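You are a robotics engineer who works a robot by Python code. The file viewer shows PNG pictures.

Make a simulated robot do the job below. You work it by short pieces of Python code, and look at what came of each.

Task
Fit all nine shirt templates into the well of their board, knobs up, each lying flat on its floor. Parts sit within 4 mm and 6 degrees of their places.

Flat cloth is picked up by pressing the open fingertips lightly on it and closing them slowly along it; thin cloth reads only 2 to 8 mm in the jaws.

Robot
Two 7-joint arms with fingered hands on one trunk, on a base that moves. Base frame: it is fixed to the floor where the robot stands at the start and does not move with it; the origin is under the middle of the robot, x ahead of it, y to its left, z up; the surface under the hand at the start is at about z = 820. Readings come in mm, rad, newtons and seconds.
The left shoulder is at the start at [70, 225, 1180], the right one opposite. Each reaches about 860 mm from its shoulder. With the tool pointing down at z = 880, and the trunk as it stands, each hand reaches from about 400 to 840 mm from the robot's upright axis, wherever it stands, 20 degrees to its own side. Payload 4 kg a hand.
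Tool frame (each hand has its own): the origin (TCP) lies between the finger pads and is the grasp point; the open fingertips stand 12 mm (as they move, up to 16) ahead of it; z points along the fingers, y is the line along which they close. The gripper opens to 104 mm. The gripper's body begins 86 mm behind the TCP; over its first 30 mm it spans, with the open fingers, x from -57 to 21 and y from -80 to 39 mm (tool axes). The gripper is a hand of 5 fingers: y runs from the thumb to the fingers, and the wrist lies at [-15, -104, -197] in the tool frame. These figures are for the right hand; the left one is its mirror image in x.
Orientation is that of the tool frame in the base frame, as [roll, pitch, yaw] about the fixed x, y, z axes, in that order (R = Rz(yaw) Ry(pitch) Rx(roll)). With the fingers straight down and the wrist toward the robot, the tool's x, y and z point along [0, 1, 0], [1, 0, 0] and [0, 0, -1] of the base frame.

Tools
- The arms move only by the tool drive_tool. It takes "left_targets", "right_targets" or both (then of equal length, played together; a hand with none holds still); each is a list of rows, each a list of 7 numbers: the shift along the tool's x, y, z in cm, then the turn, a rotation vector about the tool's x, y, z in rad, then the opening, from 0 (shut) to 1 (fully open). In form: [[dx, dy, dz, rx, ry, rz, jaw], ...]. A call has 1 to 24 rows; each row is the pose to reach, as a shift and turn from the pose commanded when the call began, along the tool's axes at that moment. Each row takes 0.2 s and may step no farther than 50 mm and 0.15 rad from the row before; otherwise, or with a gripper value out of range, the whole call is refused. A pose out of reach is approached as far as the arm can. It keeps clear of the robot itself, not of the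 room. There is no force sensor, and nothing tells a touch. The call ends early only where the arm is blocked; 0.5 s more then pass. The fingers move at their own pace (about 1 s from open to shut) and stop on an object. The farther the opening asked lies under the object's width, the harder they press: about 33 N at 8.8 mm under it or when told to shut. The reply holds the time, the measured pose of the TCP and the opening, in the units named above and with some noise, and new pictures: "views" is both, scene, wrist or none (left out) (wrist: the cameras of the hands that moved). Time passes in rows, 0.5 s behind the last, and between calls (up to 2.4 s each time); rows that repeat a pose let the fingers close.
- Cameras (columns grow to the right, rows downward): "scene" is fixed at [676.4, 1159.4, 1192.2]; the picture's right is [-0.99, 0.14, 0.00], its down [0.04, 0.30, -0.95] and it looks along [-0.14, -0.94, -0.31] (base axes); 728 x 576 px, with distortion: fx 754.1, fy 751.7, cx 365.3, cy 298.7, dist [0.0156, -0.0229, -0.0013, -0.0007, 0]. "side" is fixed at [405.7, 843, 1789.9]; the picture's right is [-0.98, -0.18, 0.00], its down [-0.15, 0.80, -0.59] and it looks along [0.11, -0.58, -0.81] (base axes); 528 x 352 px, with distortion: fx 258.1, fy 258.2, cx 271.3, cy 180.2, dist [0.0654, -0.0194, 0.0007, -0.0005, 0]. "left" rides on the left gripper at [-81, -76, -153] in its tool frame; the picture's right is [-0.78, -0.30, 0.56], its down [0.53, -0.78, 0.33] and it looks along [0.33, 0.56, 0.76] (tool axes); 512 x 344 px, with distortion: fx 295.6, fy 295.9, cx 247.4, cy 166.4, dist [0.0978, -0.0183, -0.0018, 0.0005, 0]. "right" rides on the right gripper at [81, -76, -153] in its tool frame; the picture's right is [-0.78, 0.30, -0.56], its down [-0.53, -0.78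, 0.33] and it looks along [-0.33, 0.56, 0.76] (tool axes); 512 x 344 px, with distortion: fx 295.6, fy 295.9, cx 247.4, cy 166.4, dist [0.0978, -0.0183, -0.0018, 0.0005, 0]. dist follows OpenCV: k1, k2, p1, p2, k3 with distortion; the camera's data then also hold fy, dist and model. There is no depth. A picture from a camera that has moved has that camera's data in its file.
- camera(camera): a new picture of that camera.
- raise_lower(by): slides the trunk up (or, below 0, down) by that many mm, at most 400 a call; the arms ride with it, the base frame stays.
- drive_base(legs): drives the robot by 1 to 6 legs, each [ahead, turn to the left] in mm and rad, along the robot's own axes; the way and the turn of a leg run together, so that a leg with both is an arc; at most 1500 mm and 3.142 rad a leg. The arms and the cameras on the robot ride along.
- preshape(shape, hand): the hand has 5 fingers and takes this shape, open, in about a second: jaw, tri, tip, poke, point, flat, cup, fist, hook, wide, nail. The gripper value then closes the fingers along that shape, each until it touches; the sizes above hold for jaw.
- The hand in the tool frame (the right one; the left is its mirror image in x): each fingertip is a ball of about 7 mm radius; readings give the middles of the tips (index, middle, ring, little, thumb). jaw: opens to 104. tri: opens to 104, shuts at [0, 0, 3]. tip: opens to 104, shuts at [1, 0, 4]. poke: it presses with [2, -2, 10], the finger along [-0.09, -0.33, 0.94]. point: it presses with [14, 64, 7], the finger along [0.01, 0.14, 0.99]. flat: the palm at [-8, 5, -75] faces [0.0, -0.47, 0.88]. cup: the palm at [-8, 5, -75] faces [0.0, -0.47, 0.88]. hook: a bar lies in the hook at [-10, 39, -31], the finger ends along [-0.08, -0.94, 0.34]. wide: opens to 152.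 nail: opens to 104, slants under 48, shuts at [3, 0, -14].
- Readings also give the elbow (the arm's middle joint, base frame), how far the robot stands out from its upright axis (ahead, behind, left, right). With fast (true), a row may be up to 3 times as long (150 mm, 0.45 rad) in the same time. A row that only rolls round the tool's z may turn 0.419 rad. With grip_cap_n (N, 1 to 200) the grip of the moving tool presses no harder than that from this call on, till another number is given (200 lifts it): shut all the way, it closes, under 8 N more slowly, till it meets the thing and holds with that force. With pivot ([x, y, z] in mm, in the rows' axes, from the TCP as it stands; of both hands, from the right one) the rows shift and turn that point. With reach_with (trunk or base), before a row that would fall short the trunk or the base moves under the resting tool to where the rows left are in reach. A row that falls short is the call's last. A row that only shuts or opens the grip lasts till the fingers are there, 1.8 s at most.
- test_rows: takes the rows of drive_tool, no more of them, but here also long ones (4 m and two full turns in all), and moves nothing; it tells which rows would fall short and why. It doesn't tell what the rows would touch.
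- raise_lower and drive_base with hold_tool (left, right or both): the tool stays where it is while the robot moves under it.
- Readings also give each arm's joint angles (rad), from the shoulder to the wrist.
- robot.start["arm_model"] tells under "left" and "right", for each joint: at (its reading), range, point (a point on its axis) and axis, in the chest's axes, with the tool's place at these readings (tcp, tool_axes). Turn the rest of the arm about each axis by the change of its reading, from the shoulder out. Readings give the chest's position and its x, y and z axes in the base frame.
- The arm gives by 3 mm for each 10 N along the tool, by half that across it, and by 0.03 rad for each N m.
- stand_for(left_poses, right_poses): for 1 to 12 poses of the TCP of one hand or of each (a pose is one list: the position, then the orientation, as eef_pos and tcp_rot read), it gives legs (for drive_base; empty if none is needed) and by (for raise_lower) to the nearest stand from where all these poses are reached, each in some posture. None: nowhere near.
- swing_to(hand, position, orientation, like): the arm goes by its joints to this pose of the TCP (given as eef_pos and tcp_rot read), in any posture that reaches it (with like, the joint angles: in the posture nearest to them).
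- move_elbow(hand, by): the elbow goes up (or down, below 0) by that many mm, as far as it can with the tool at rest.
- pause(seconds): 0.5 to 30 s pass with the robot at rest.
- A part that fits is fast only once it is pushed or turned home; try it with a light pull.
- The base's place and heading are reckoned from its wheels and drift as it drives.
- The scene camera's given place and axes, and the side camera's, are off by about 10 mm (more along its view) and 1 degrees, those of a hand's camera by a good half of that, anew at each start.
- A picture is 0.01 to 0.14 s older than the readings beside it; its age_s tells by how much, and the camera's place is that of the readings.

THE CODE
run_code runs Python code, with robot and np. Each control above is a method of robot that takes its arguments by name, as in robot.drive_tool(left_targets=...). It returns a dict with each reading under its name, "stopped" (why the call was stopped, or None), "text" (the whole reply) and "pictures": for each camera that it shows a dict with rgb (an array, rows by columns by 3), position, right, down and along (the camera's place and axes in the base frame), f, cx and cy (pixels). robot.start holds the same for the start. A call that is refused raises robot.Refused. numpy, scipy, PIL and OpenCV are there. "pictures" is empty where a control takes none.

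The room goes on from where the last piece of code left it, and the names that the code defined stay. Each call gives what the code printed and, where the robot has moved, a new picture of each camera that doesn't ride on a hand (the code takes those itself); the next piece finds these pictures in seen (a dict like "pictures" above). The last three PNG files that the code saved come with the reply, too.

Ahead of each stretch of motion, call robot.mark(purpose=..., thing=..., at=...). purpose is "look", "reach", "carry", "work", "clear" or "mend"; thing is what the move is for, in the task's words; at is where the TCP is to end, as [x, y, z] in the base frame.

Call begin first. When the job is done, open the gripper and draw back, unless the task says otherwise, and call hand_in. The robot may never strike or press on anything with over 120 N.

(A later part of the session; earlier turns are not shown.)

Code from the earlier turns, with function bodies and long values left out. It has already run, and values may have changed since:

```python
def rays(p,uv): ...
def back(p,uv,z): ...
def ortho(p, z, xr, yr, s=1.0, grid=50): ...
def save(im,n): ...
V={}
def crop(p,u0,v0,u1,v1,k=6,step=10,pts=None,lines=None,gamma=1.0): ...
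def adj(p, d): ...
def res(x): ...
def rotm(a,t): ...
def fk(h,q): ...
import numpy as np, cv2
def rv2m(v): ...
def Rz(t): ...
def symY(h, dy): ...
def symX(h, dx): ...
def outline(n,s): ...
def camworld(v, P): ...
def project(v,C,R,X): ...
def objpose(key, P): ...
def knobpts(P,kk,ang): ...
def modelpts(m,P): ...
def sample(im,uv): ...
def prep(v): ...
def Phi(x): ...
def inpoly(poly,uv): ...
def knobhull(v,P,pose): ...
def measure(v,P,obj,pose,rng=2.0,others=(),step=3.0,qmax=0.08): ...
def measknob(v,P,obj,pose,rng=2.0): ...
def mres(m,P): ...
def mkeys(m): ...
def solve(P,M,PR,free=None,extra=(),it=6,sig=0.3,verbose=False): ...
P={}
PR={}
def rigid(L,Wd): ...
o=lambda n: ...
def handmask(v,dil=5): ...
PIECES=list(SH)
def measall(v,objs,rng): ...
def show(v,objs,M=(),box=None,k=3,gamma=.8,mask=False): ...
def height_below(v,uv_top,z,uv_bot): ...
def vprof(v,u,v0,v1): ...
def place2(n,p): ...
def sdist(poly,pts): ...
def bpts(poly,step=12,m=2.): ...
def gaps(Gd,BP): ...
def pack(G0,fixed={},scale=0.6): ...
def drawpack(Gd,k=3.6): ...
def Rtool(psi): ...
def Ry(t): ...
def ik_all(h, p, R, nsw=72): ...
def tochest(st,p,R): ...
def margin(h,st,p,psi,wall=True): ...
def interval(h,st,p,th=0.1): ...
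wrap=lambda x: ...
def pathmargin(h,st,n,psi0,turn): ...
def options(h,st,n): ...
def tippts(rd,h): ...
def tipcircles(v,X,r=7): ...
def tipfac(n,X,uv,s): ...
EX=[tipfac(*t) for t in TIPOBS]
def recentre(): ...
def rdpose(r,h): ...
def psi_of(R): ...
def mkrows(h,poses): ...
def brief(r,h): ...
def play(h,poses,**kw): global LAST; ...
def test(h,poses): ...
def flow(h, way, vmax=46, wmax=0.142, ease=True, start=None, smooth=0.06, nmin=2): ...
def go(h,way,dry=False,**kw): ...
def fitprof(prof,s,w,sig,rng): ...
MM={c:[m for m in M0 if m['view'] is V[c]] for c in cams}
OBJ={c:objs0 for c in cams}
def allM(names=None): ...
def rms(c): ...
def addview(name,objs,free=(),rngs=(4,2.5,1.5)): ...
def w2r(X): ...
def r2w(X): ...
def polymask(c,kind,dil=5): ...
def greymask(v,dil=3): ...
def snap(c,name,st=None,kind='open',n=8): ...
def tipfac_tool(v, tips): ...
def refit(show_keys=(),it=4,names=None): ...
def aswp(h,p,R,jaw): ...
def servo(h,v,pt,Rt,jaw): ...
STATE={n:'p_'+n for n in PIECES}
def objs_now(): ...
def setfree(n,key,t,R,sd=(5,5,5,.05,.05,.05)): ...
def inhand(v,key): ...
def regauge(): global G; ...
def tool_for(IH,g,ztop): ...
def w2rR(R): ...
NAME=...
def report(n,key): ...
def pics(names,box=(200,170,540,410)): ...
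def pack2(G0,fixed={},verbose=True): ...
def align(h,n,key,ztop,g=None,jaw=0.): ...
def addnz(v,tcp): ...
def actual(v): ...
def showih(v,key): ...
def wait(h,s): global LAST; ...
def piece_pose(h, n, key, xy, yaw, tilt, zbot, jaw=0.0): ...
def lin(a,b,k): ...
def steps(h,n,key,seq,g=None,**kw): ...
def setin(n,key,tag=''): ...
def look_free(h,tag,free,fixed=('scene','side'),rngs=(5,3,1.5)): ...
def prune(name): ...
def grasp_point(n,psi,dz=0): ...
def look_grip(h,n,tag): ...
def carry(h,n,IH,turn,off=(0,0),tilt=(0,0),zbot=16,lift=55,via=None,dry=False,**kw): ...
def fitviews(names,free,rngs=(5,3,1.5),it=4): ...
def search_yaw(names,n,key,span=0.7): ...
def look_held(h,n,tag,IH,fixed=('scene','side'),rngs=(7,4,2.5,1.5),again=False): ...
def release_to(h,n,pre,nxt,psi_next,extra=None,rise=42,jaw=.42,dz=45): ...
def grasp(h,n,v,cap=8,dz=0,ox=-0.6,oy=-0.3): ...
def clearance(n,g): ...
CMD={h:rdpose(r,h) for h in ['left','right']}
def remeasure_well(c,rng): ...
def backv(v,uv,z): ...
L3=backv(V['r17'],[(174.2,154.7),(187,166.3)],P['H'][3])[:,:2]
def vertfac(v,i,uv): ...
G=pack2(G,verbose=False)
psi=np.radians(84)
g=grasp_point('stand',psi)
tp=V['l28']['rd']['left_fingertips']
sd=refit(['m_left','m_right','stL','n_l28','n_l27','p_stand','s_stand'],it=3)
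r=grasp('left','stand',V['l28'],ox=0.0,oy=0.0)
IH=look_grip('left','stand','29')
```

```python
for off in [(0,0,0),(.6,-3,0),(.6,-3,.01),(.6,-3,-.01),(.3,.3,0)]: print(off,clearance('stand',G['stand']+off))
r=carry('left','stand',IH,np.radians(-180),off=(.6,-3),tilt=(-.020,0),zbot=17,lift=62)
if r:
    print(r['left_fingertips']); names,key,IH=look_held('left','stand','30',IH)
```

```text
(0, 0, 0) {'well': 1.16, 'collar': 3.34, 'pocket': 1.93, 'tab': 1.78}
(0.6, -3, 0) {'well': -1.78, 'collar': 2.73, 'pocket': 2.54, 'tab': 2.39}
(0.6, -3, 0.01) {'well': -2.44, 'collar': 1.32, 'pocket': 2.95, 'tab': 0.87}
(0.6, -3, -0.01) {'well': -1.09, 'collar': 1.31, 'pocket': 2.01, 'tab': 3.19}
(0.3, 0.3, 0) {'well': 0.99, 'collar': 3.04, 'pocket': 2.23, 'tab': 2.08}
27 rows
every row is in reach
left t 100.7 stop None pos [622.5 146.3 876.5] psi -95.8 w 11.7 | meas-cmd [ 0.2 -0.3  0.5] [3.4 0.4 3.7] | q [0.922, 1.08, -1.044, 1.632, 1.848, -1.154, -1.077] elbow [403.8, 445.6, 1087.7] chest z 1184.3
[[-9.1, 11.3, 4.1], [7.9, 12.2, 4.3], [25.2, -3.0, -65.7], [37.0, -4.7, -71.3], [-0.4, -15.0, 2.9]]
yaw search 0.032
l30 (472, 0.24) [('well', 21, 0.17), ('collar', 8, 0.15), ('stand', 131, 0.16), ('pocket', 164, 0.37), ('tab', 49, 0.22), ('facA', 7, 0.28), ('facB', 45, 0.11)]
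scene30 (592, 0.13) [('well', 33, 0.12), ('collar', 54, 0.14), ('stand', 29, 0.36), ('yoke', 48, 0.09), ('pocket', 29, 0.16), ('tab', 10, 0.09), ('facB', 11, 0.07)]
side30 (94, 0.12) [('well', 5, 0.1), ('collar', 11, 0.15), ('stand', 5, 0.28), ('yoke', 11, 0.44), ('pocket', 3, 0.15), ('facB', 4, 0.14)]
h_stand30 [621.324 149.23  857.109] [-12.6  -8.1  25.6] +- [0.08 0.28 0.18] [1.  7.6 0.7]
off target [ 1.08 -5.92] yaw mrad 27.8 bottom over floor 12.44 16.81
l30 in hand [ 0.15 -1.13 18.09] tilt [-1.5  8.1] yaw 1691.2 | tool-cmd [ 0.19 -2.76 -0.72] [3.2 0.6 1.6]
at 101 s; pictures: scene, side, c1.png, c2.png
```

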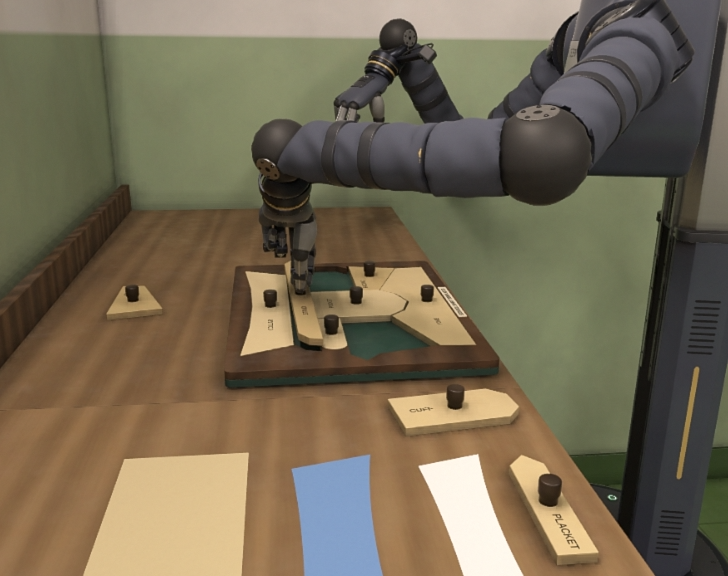

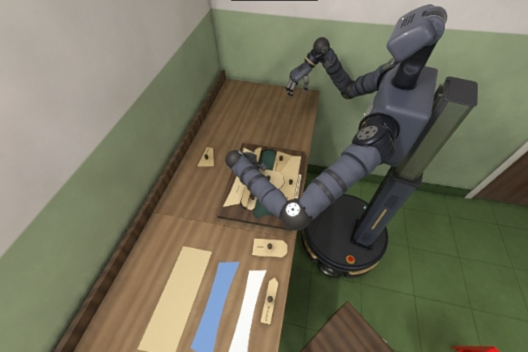

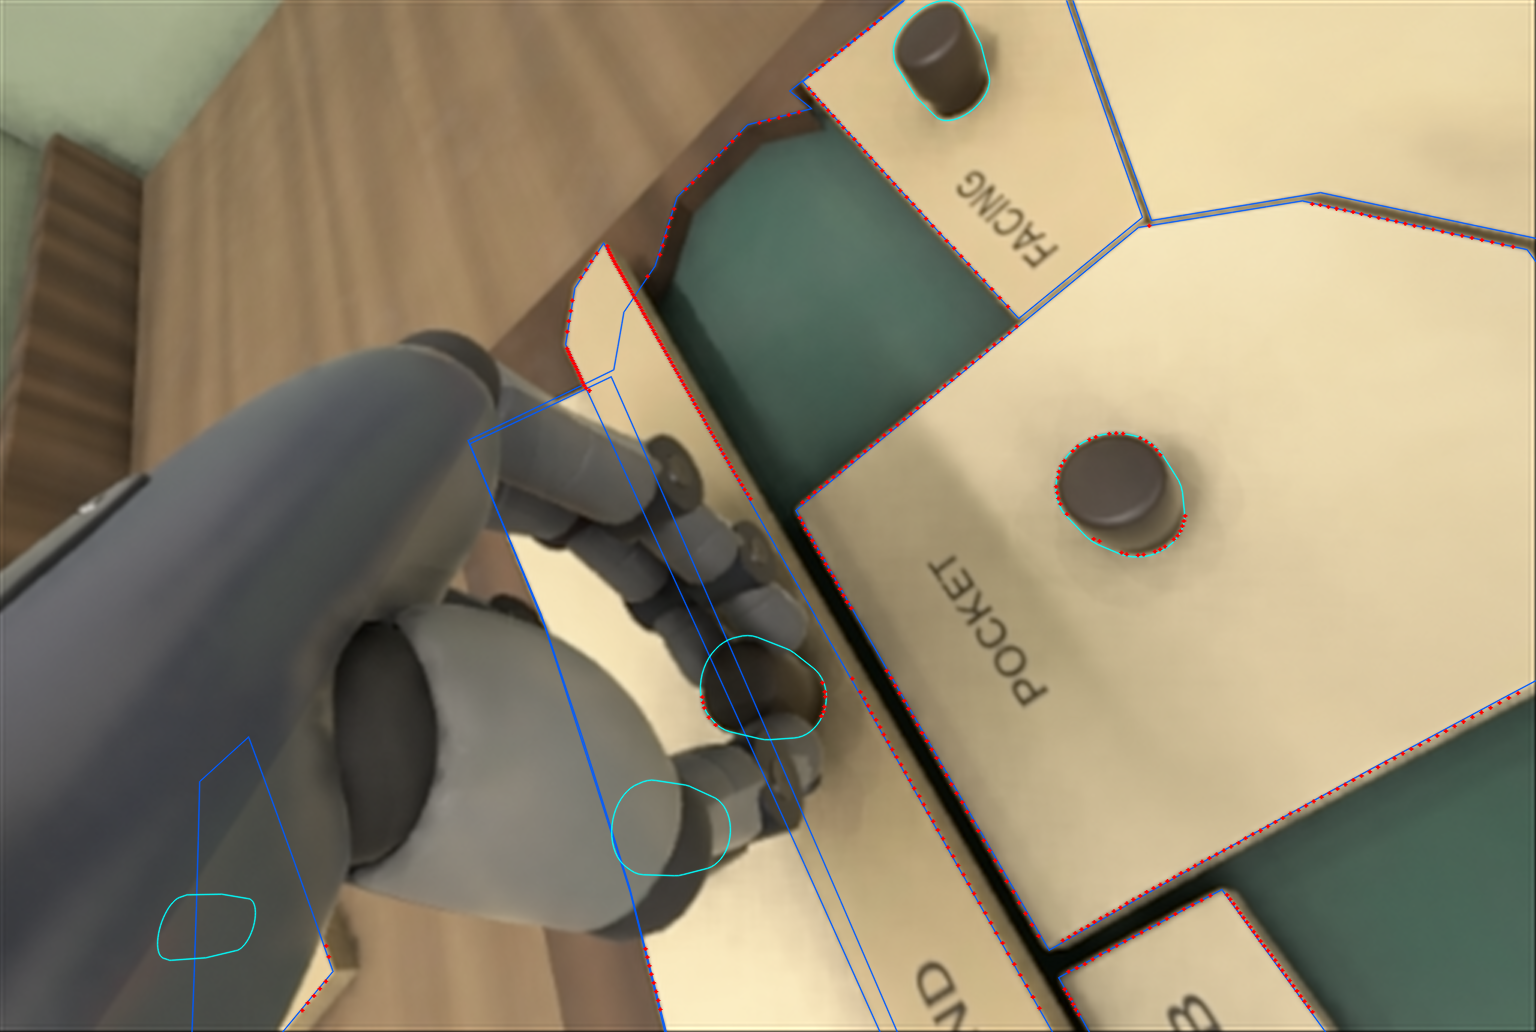

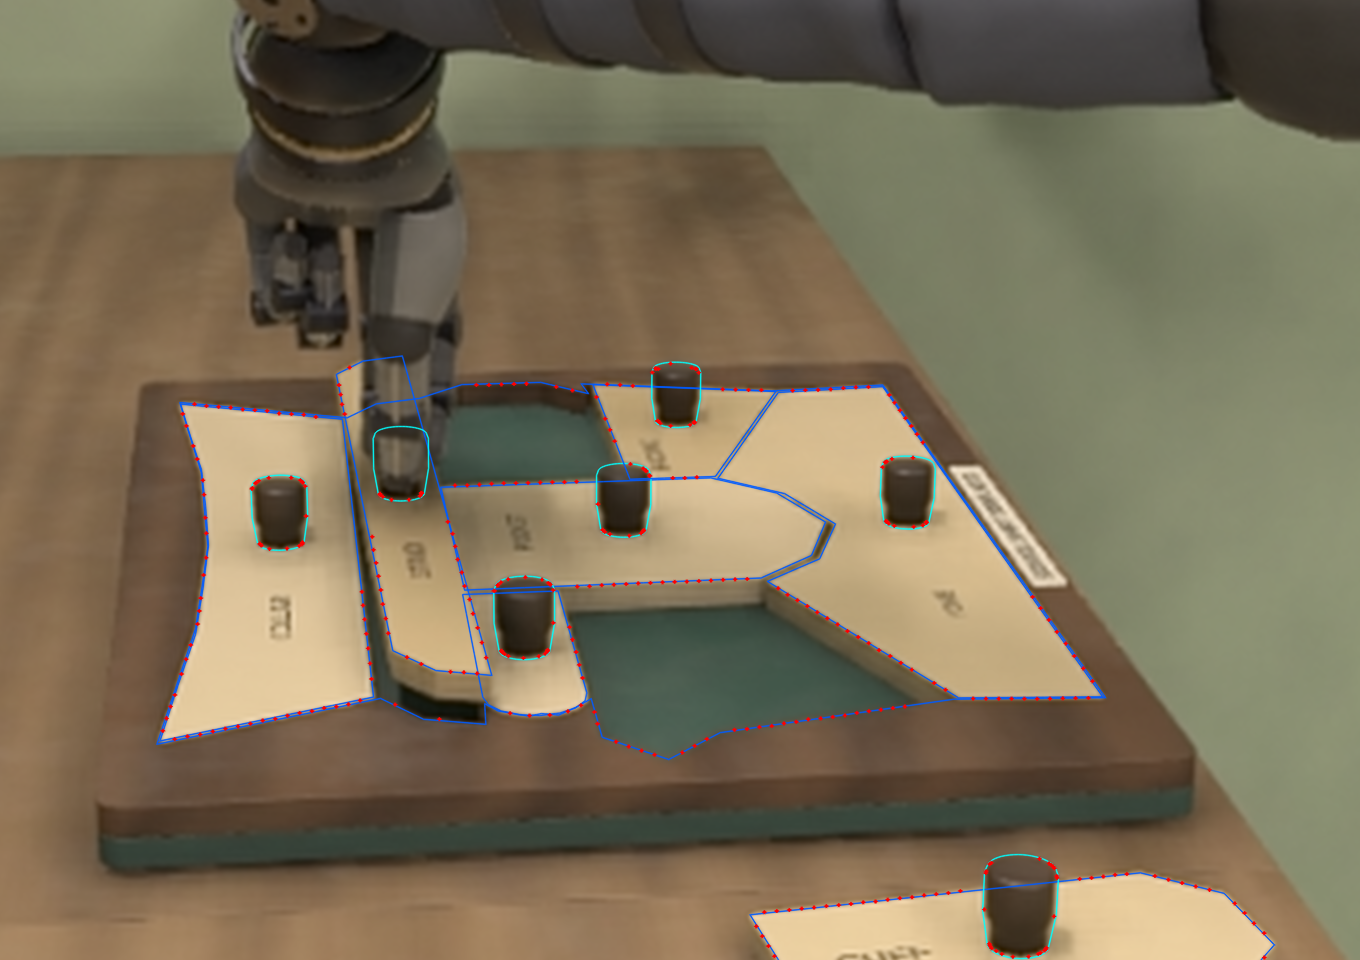

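```python
MM.pop('side30'); MM['scene30']=[m for m in MM['scene30'] if m['obj']=='stand']
for k in ['n_l28','n_l29','n_l27','n_l30']: PR[k]=(np.zeros(6),[.9,.9,.8,.002,.002,.002])
sd=refit(it=3); MM['l30']=measall(V['l30'],OBJ['l30'],1.5); sd=refit(['m_left','stL','n_l28','n_l29','n_l30','s_stand','s_pocket','h_stand30'],it=3); print(rms('l30'))
G=pack2(G,verbose=False); report('stand','h_stand30'); IH=showih(V['l30'],'h_stand30')
r=steps('left','stand','h_stand30',[((.6,-2.5,.004),(-.022,0),14.7,4)])
names,key,IH=look_held('left','stand','31',IH); print(clearance('stand',P[key][[0,1,5]]))
```

```text
m_left [-0.974 -1.441  5.464  0.001  0.002  0.013] +- [0.3  0.33 0.47 0.   0.   0.  ]
stL [-1.789  3.125  0.275 -0.     0.     0.008] +- [0.61 0.75 0.33 0.   0.   0.  ]
n_l28 [ 0.004  2.177  0.165 -0.     0.     0.   ] +- [0.57 0.54 0.45 0.   0.   0.  ]
n_l29 [ 0.065  1.309  0.143 -0.001 -0.     0.   ] +- [0.65 0.58 0.61 0.   0.   0.  ]
n_l30 [-0.386 -3.038  1.635  0.     0.001 -0.001] +- [0.51 0.56 0.38 0.   0.   0.  ]
s_stand [ 14.128 145.695   2.459 163.214 -13.802 168.618  -0.04 ] +- [0.08 0.6  0.55 0.6  0.08 0.48 0.22]
s_pocket [ 60.977  55.06  -39.738  55.021 -61.101  34.62  -72.909   0.045] +- [0.09 0.09 0.21 0.1  0.17 0.27 0.14 0.07]
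h_stand30 [621.597 149.525 856.826  -0.013  -0.007   0.025] +- [0.43 0.67 0.4  0.   0.01 0.  ]
(472, 0.11)
off target [ 1.09 -5.94] yaw mrad 28.1 bottom over floor 12.52 16.87
l30 in hand [ 0.39 -0.76 18.35] tilt [-2.7  8.9] yaw 1691.0 | tool-cmd [ 0.39 -1.18 -1.09] [2.4 0.2 1.6]
every row is in reach
left t 101.7 stop None pos [622.5 150.1 874.5] psi -97.17 w 11.7 | meas-cmd [ 0.5 -0.2 -1.4] [5.8 3.1 3.8] | q [0.922, 1.075, -1.038, 1.609, 1.873, -1.18, -1.117] elbow [404.5, 449.4, 1089.2] chest z 1184.3
yaw search 0.008
l31 (471, 0.11) [('well', 20, 0.13), ('collar', 7, 0.11), ('stand', 131, 0.13), ('pocket', 154, 0.12), ('tab', 59, 0.1), ('facA', 5, 0.22), ('facB', 45, 0.08)]
scene31 (583, 0.13) [('well', 31, 0.09), ('collar', 48, 0.15), ('stand', 27, 0.36), ('yoke', 49, 0.09), ('pocket', 29, 0.15), ('tab', 10, 0.1), ('facB', 11, 0.08)]
side31 (92, 0.11) [('well', 4, 0.13), ('collar', 11, 0.12), ('stand', 4, 0.12), ('yoke', 11, 0.45), ('pocket', 3, 0.12), ('facB', 4, 0.14)]
h_stand31 [621.077 152.312 856.232] [-20.   -0.    4.5] +- [0.08 0.29 0.19] [0.9 7.5 0.7]
off target [ 0.57 -3.16] yaw mrad 7.2 bottom over floor 10.81 17.54
l31 in hand [ 0.36 -0.7  18.29] tilt [-2.2  9.4] yaw 1692.4 | tool-cmd [ 0.36 -1.83 -1.67] [4.  0.7 3.4]
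{'well': -2.15, 'collar': 1.73, 'pocket': 2.69, 'tab': 1.36}
at 102 s; pictures: scene, side, c1.png, c2.png
```

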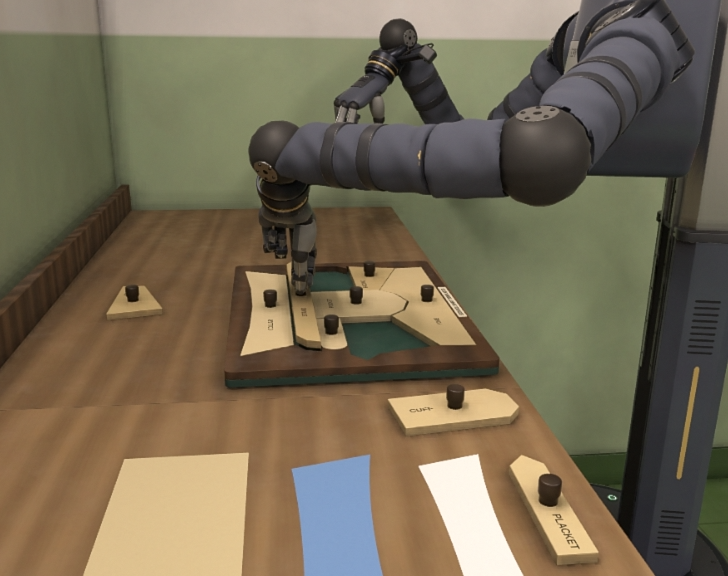

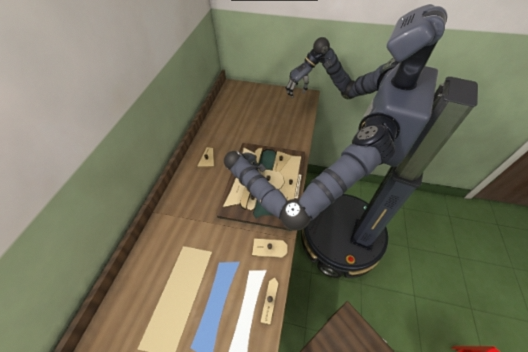

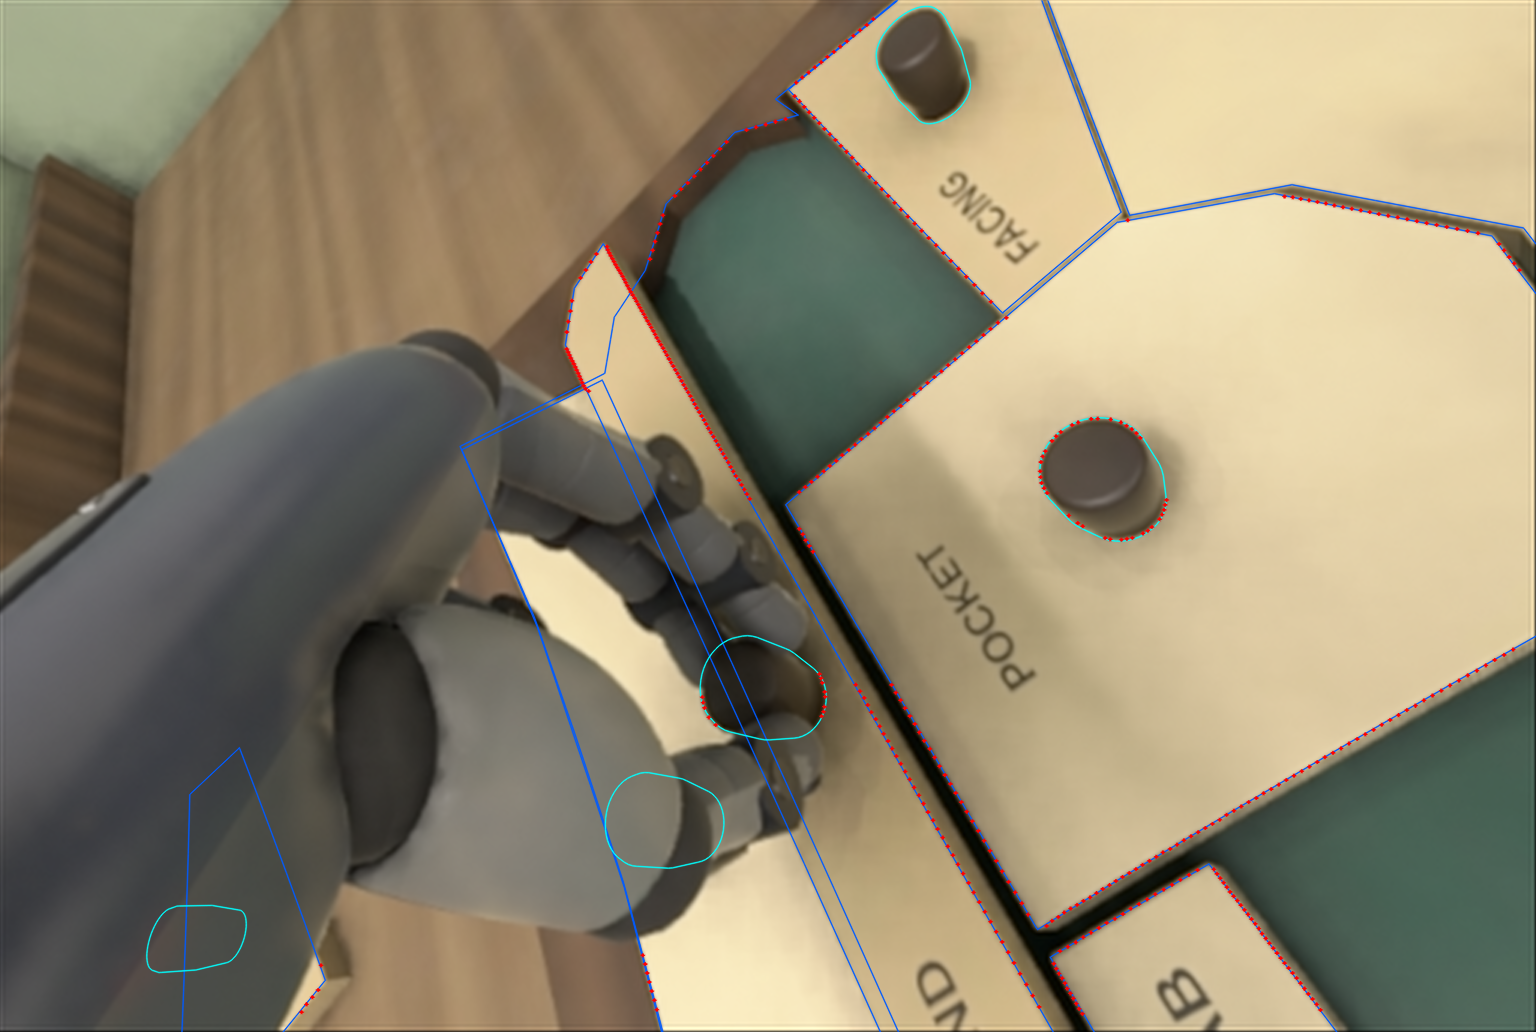

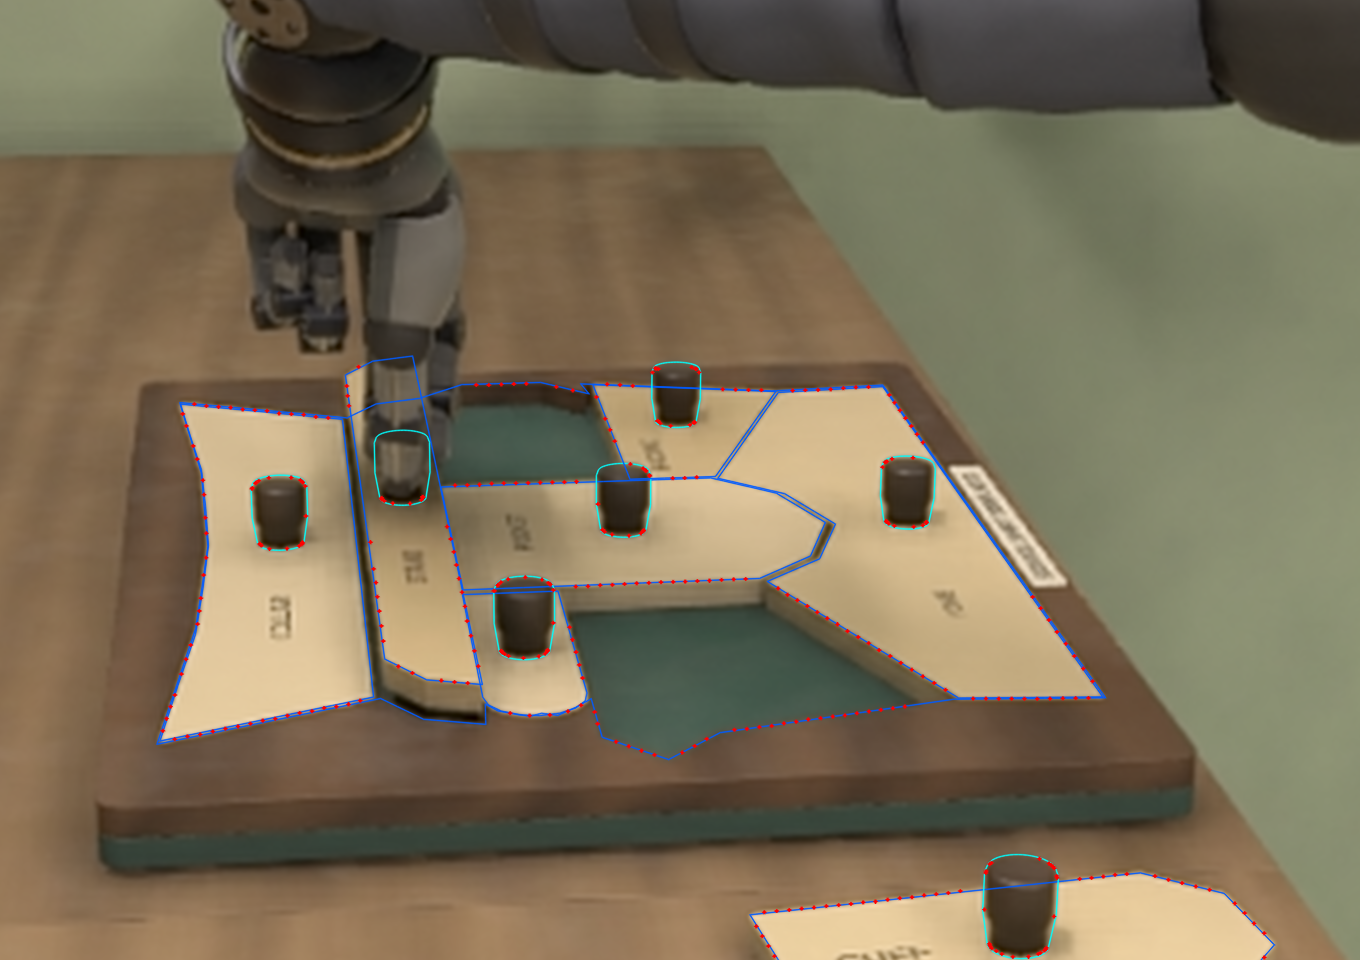

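```python
r=steps('left','stand','h_stand31',[((.6,-2.5,-.001),(-.022,0),7.2,2),((.4,1.0,-.002),(-.022,0),6.4,2),((.4,.9,-.002),(0,0),-0.2,3)])
names,key,IH=look_held('left','stand','32',IH); print(clearance('stand',P[key][[0,1,5]]))
```

```text
every row is in reach
left t 103.6 stop None pos [623.  151.4 866.8] psi -97.91 w 12.0 | meas-cmd [ 1.1 -2.6  5.2] [-2.2  1.7  0.1] | q [0.925, 1.072, -1.066, 1.592, 1.871, -1.171, -1.145] elbow [407.3, 441.7, 1088.4] chest z 1185.9
yaw search 0.056
l32 (409, 0.11) [('well', 20, 0.14), ('collar', 6, 0.06), ('stand', 104, 0.21), ('pocket', 133, 0.14), ('tab', 53, 0.18), ('facB', 41, 0.12)]
scene32 (584, 0.13) [('well', 31, 0.08), ('collar', 55, 0.14), ('stand', 24, 0.44), ('yoke', 49, 0.09), ('pocket', 29, 0.14), ('tab', 9, 0.1), ('facB', 11, 0.08)]
side32 (95, 0.11) [('well', 6, 0.07), ('collar', 12, 0.1), ('stand', 3, 0.13), ('yoke', 12, 0.5), ('pocket', 3, 0.14), ('facB', 4, 0.14)]
h_stand32 [620.68  156.024 851.754] [-0.8  1.5 37.9] +- [0.08 0.26 0.19] [1.1 8.  0.8]
off target [0.18 0.56] yaw mrad 40.6 bottom over floor 9.57 9.84
l32 in hand [-0.14 -0.91 15.13] tilt [-5.8 16.2] yaw 1738.1 | tool-cmd [ 0.57 -2.32  5.04] [-4.  -0.5  0.4]
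{'well': -5.35, 'collar': -2.62, 'pocket': 0.5, 'tab': -4.0}
at 104 s; pictures: scene, side, c1.png, c2.png
```

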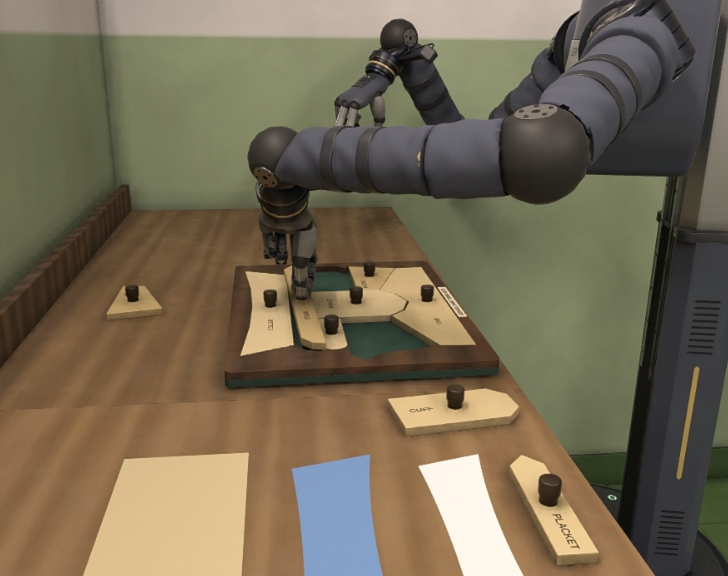

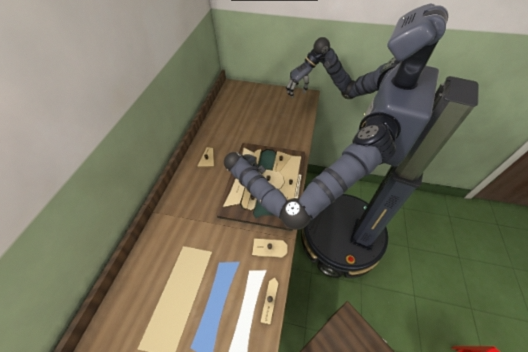

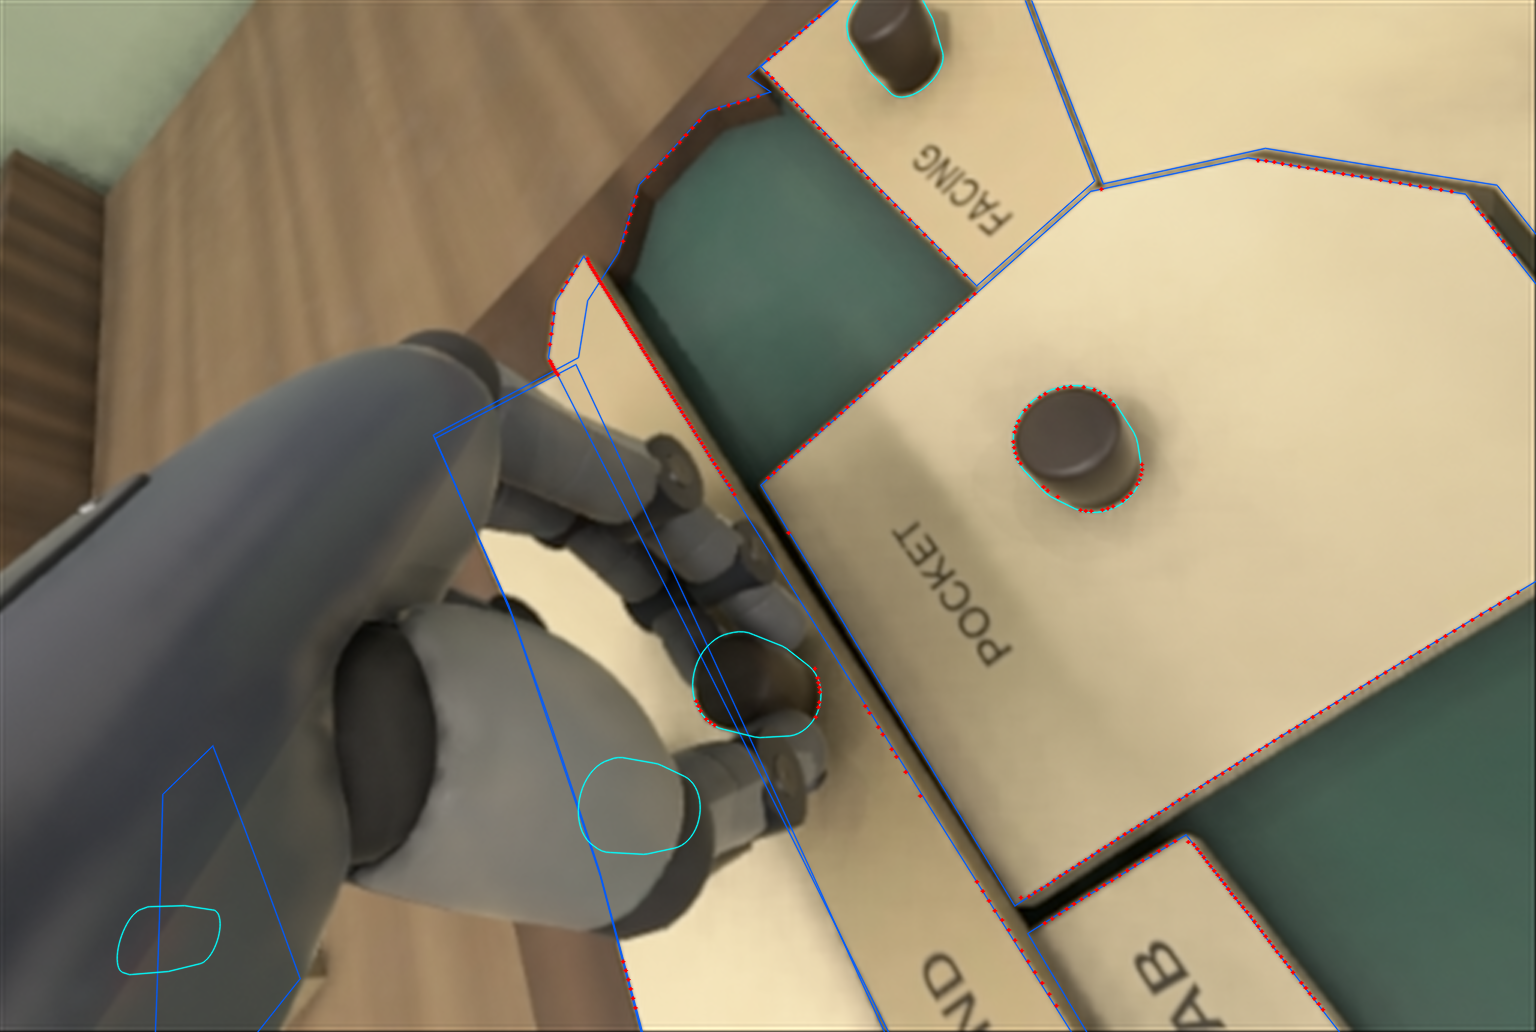

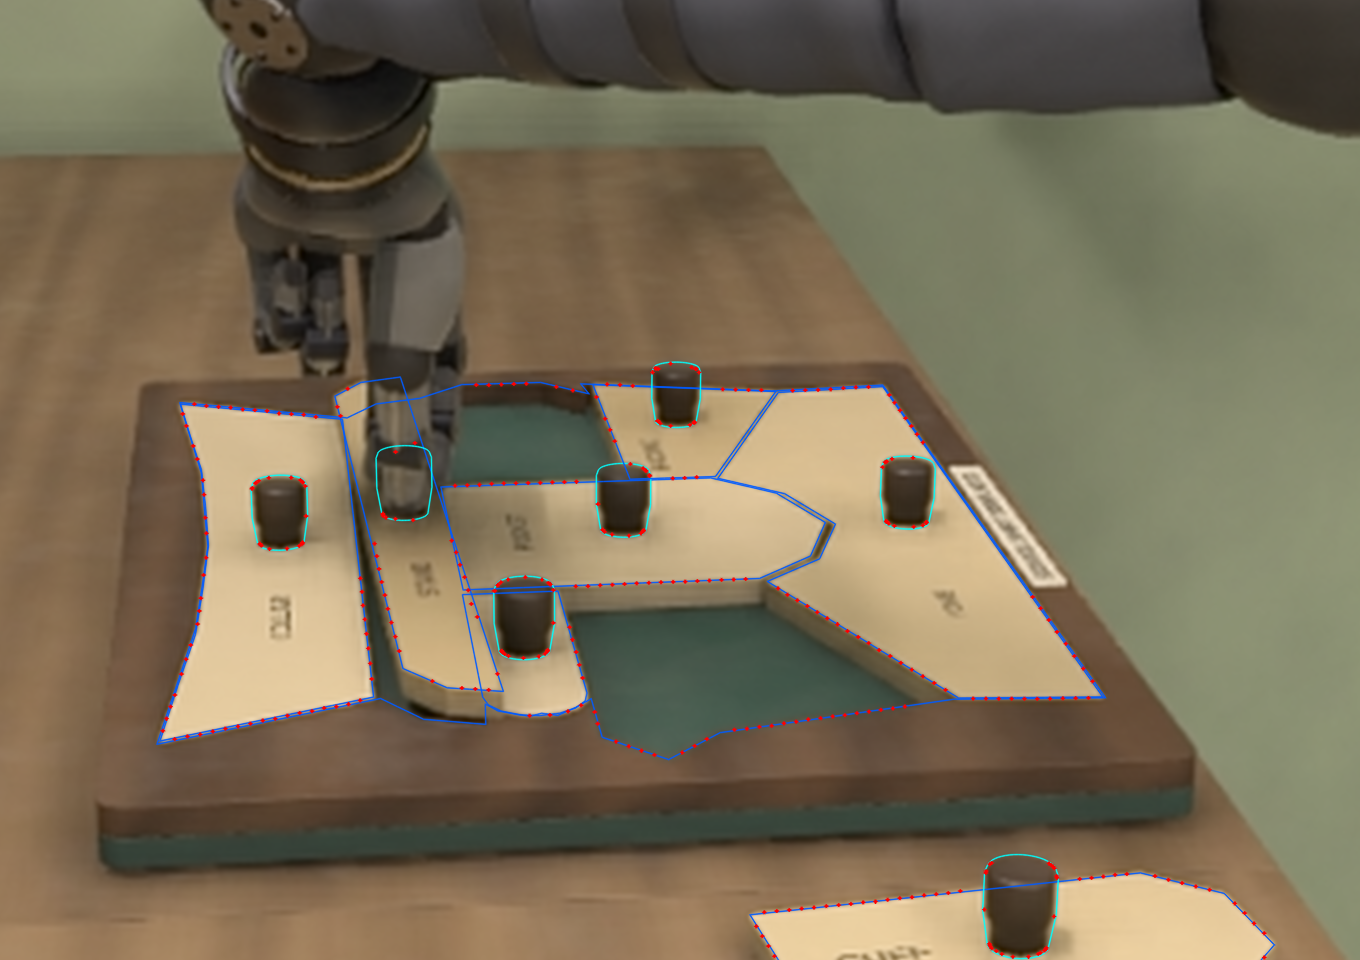

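```python
for c in ['l31','scene31','side31','l32','scene32','side32']: MM.pop(c,None)
robot.mark(purpose='mend',thing=NAME['stand'],at=[623,150,873])
r=steps('left','stand','h_stand32',[((.2,.3,.035),(-.001,0),17.5,2),((1.0,-2.3,.008),(-.018,0),21.3,3)])
print(r['left_fingertips'])
names,key,IH=look_held('left','stand','33',IH); print(clearance('stand',P[key][[0,1,5]]))
```

```text
every row is in reach
left t 104.8 stop None pos [623.9 152.9 871.8] psi -99.58 w 11.1 | meas-cmd [ 1.2  1.6 -1.4] [-1.   3.9  3.6] | q [0.93, 1.066, -1.054, 1.581, 1.89, -1.196, -1.176] elbow [404.9, 442.9, 1089.8] chest z 1186.1
[[-9.1, 11.3, 4.1], [9.3, 10.5, 4.1], [25.2, -3.0, -65.7], [37.0, -4.7, -71.3], [-1.3, -14.5, 2.9]]
yaw search 0.008
l33 (482, 0.14) [('well', 19, 0.1), ('collar', 7, 0.14), ('stand', 118, 0.13), ('pocket', 165, 0.12), ('tab', 75, 0.18), ('facA', 2, 0.04), ('facB', 44, 0.13)]
scene33 (575, 0.13) [('well', 31, 0.08), ('collar', 48, 0.15), ('stand', 21, 0.37), ('yoke', 49, 0.09), ('pocket', 29, 0.13), ('tab', 10, 0.11), ('facB', 11, 0.08)]
side33 (95, 0.11) [('well', 4, 0.08), ('collar', 13, 0.15), ('stand', 4, 0.15), ('yoke', 12, 0.49), ('pocket', 3, 0.13), ('facB', 4, 0.14)]
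h_stand33 [622.006 154.416 855.511] [-5.1 10.4  8.8] +- [0.08 0.27 0.19] [0.9 8.  0.7]
off target [ 1.5  -1.05] yaw mrad 11.5 bottom over floor 12.58 14.45
l33 in hand [-0.1  -0.76 15.73] tilt [-15.7  24.8] yaw 1739.1 | tool-cmd [ 1.02 -0.87 -2.17] [-1.1  1.7  3.2]
{'well': -1.94, 'collar': 0.16, 'pocket': 3.39, 'tab': 1.65}
at 105 s; pictures: scene, side, c1.png, c2.png
```

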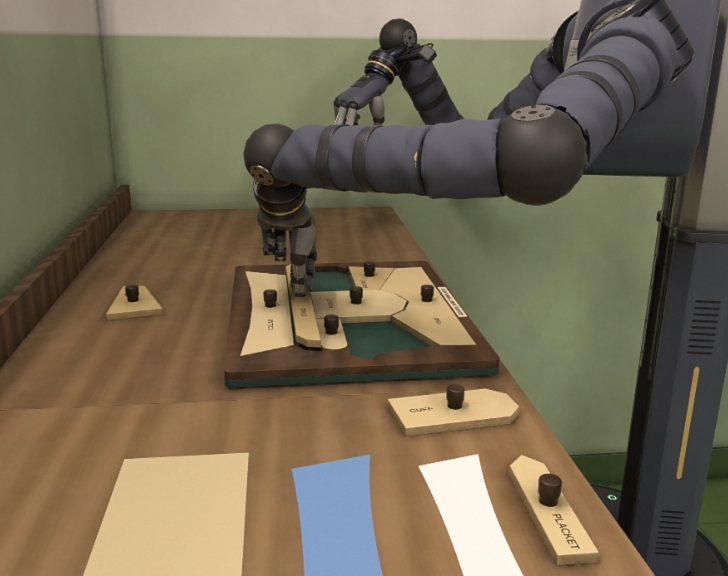

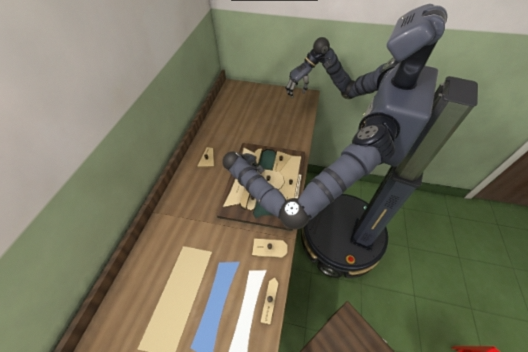

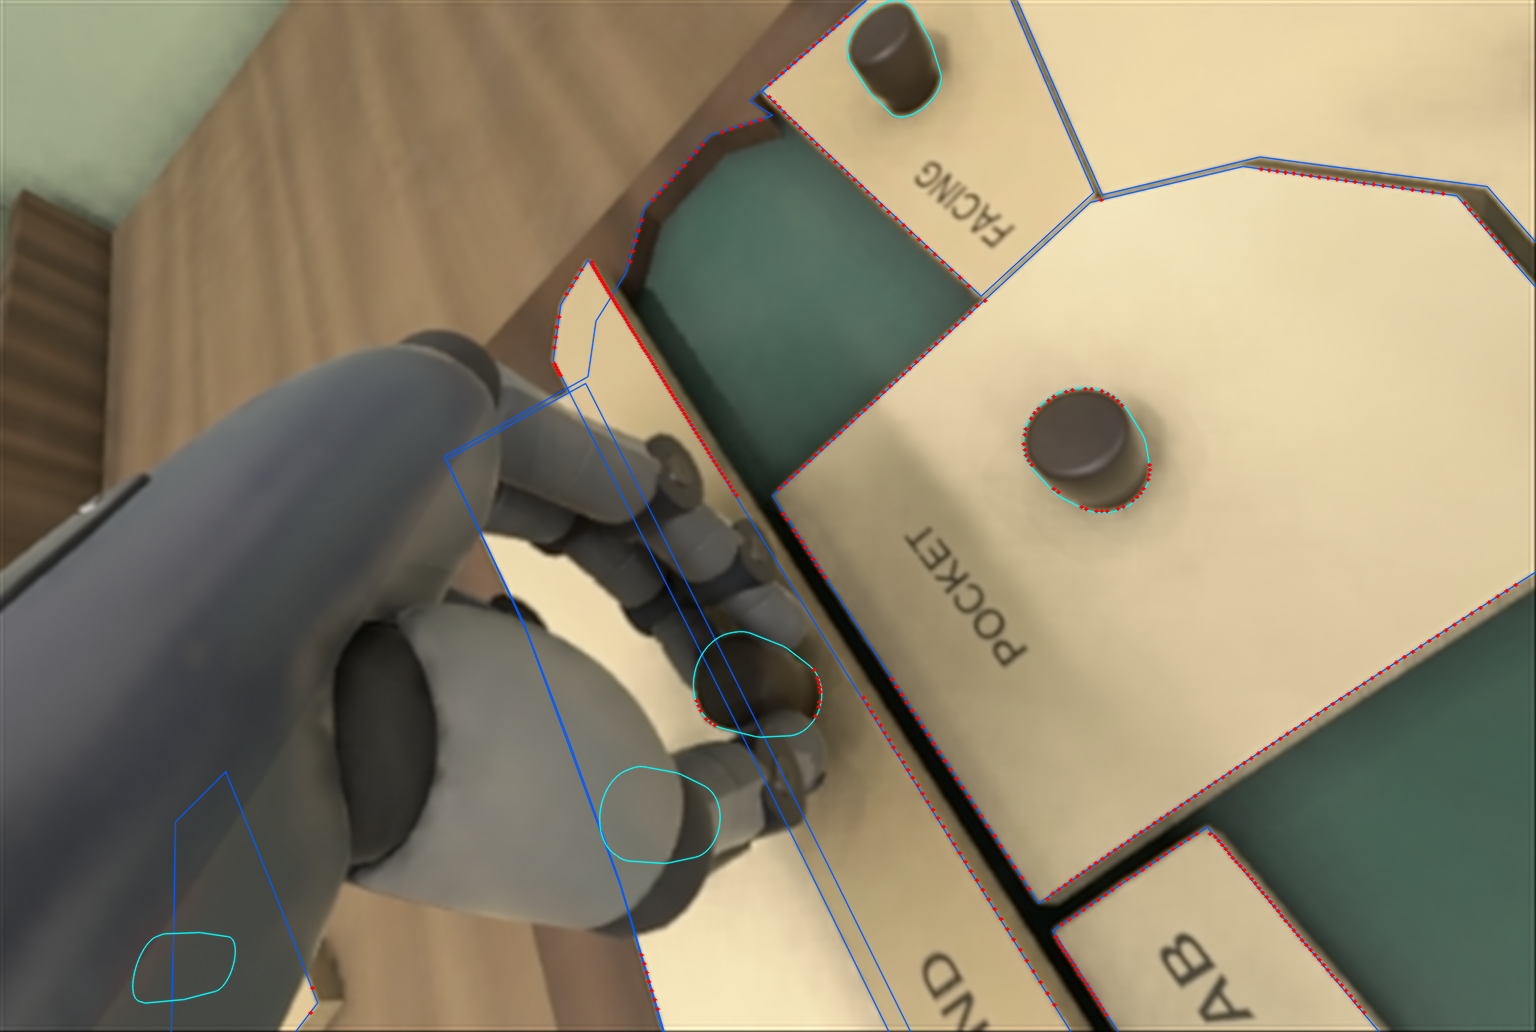

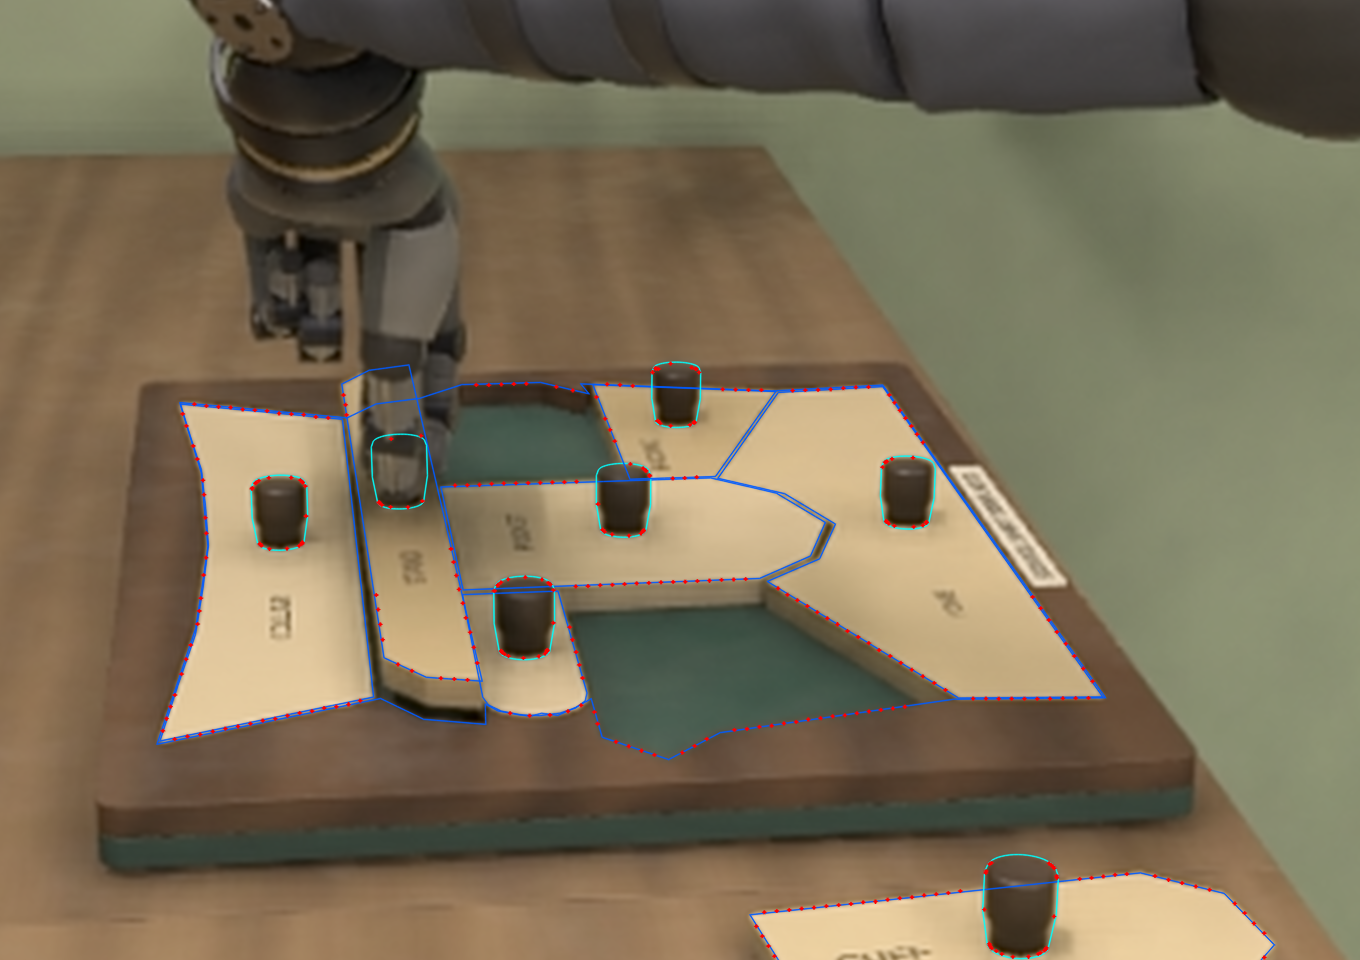

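```python
for c in ['l33','scene33','side33']: MM.pop(c,None)
robot.mark(purpose='carry',thing=NAME['stand'],at=[622,151,858])
r=steps('left','stand','h_stand33',[((.6,-2.6,-.005),(-.020,0),14.5,2),((.6,-2.6,-.005),(-.030,0),14.5,1),((.6,-2.6,-.005),(-.030,0),9.5,2)])
names,key,IH=look_held('left','stand','34',IH); print(clearance('stand',P[key][[0,1,5]]))
save(np.hstack([crop(V['scene34'],275,290,345,360,11,0,gamma=.8),show(V['scene34'],objs_now(),MM['scene34'],(275,290,345,360),k=11)]),'c3.png')
```

```text
every row is in reach
left t 106.1 stop None pos [622.8 149.5 867.9] psi -100.66 w 13.0 | meas-cmd [ 1.1 -0.7 -1.3] [0.4 1.4 1.7] | q [0.909, 1.068, -1.045, 1.581, 1.909, -1.183, -1.22] elbow [403.5, 445.3, 1086.7] chest z 1186.2
yaw search -0.052
l34 (469, 0.13) [('well', 16, 0.11), ('collar', 7, 0.13), ('stand', 126, 0.1), ('pocket', 154, 0.14), ('tab', 71, 0.18), ('facA', 2, 0.07), ('facB', 41, 0.14)]
scene34 (580, 0.12) [('well', 31, 0.09), ('collar', 53, 0.16), ('stand', 15, 0.13), ('yoke', 49, 0.09), ('pocket', 29, 0.22), ('tab', 18, 0.17), ('facB', 11, 0.08)]
side34 (95, 0.12) [('well', 4, 0.08), ('collar', 12, 0.12), ('stand', 5, 0.13), ('yoke', 12, 0.5), ('pocket', 3, 0.16), ('facB', 4, 0.15)]
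h_stand34 [621.096 152.472 853.142] [ -9.6 -17.3 -59. ] +- [0.08 0.27 0.2 ] [1.  7.2 0.7]
off target [ 0.59 -2.99] yaw mrad -56.3 bottom over floor 9.39 12.59
l34 in hand [ 0.52 -0.9  15.25] tilt [-1.4 47.9] yaw 1689.7 | tool-cmd [ 0.39 -1.39 -1.03] [-0.9  2.5  0.4]
{'well': -4.77, 'collar': -5.51, 'pocket': -0.38, 'tab': 6.0}
at 106 s; pictures: scene, side, c1.png, c2.png, c3.png
```

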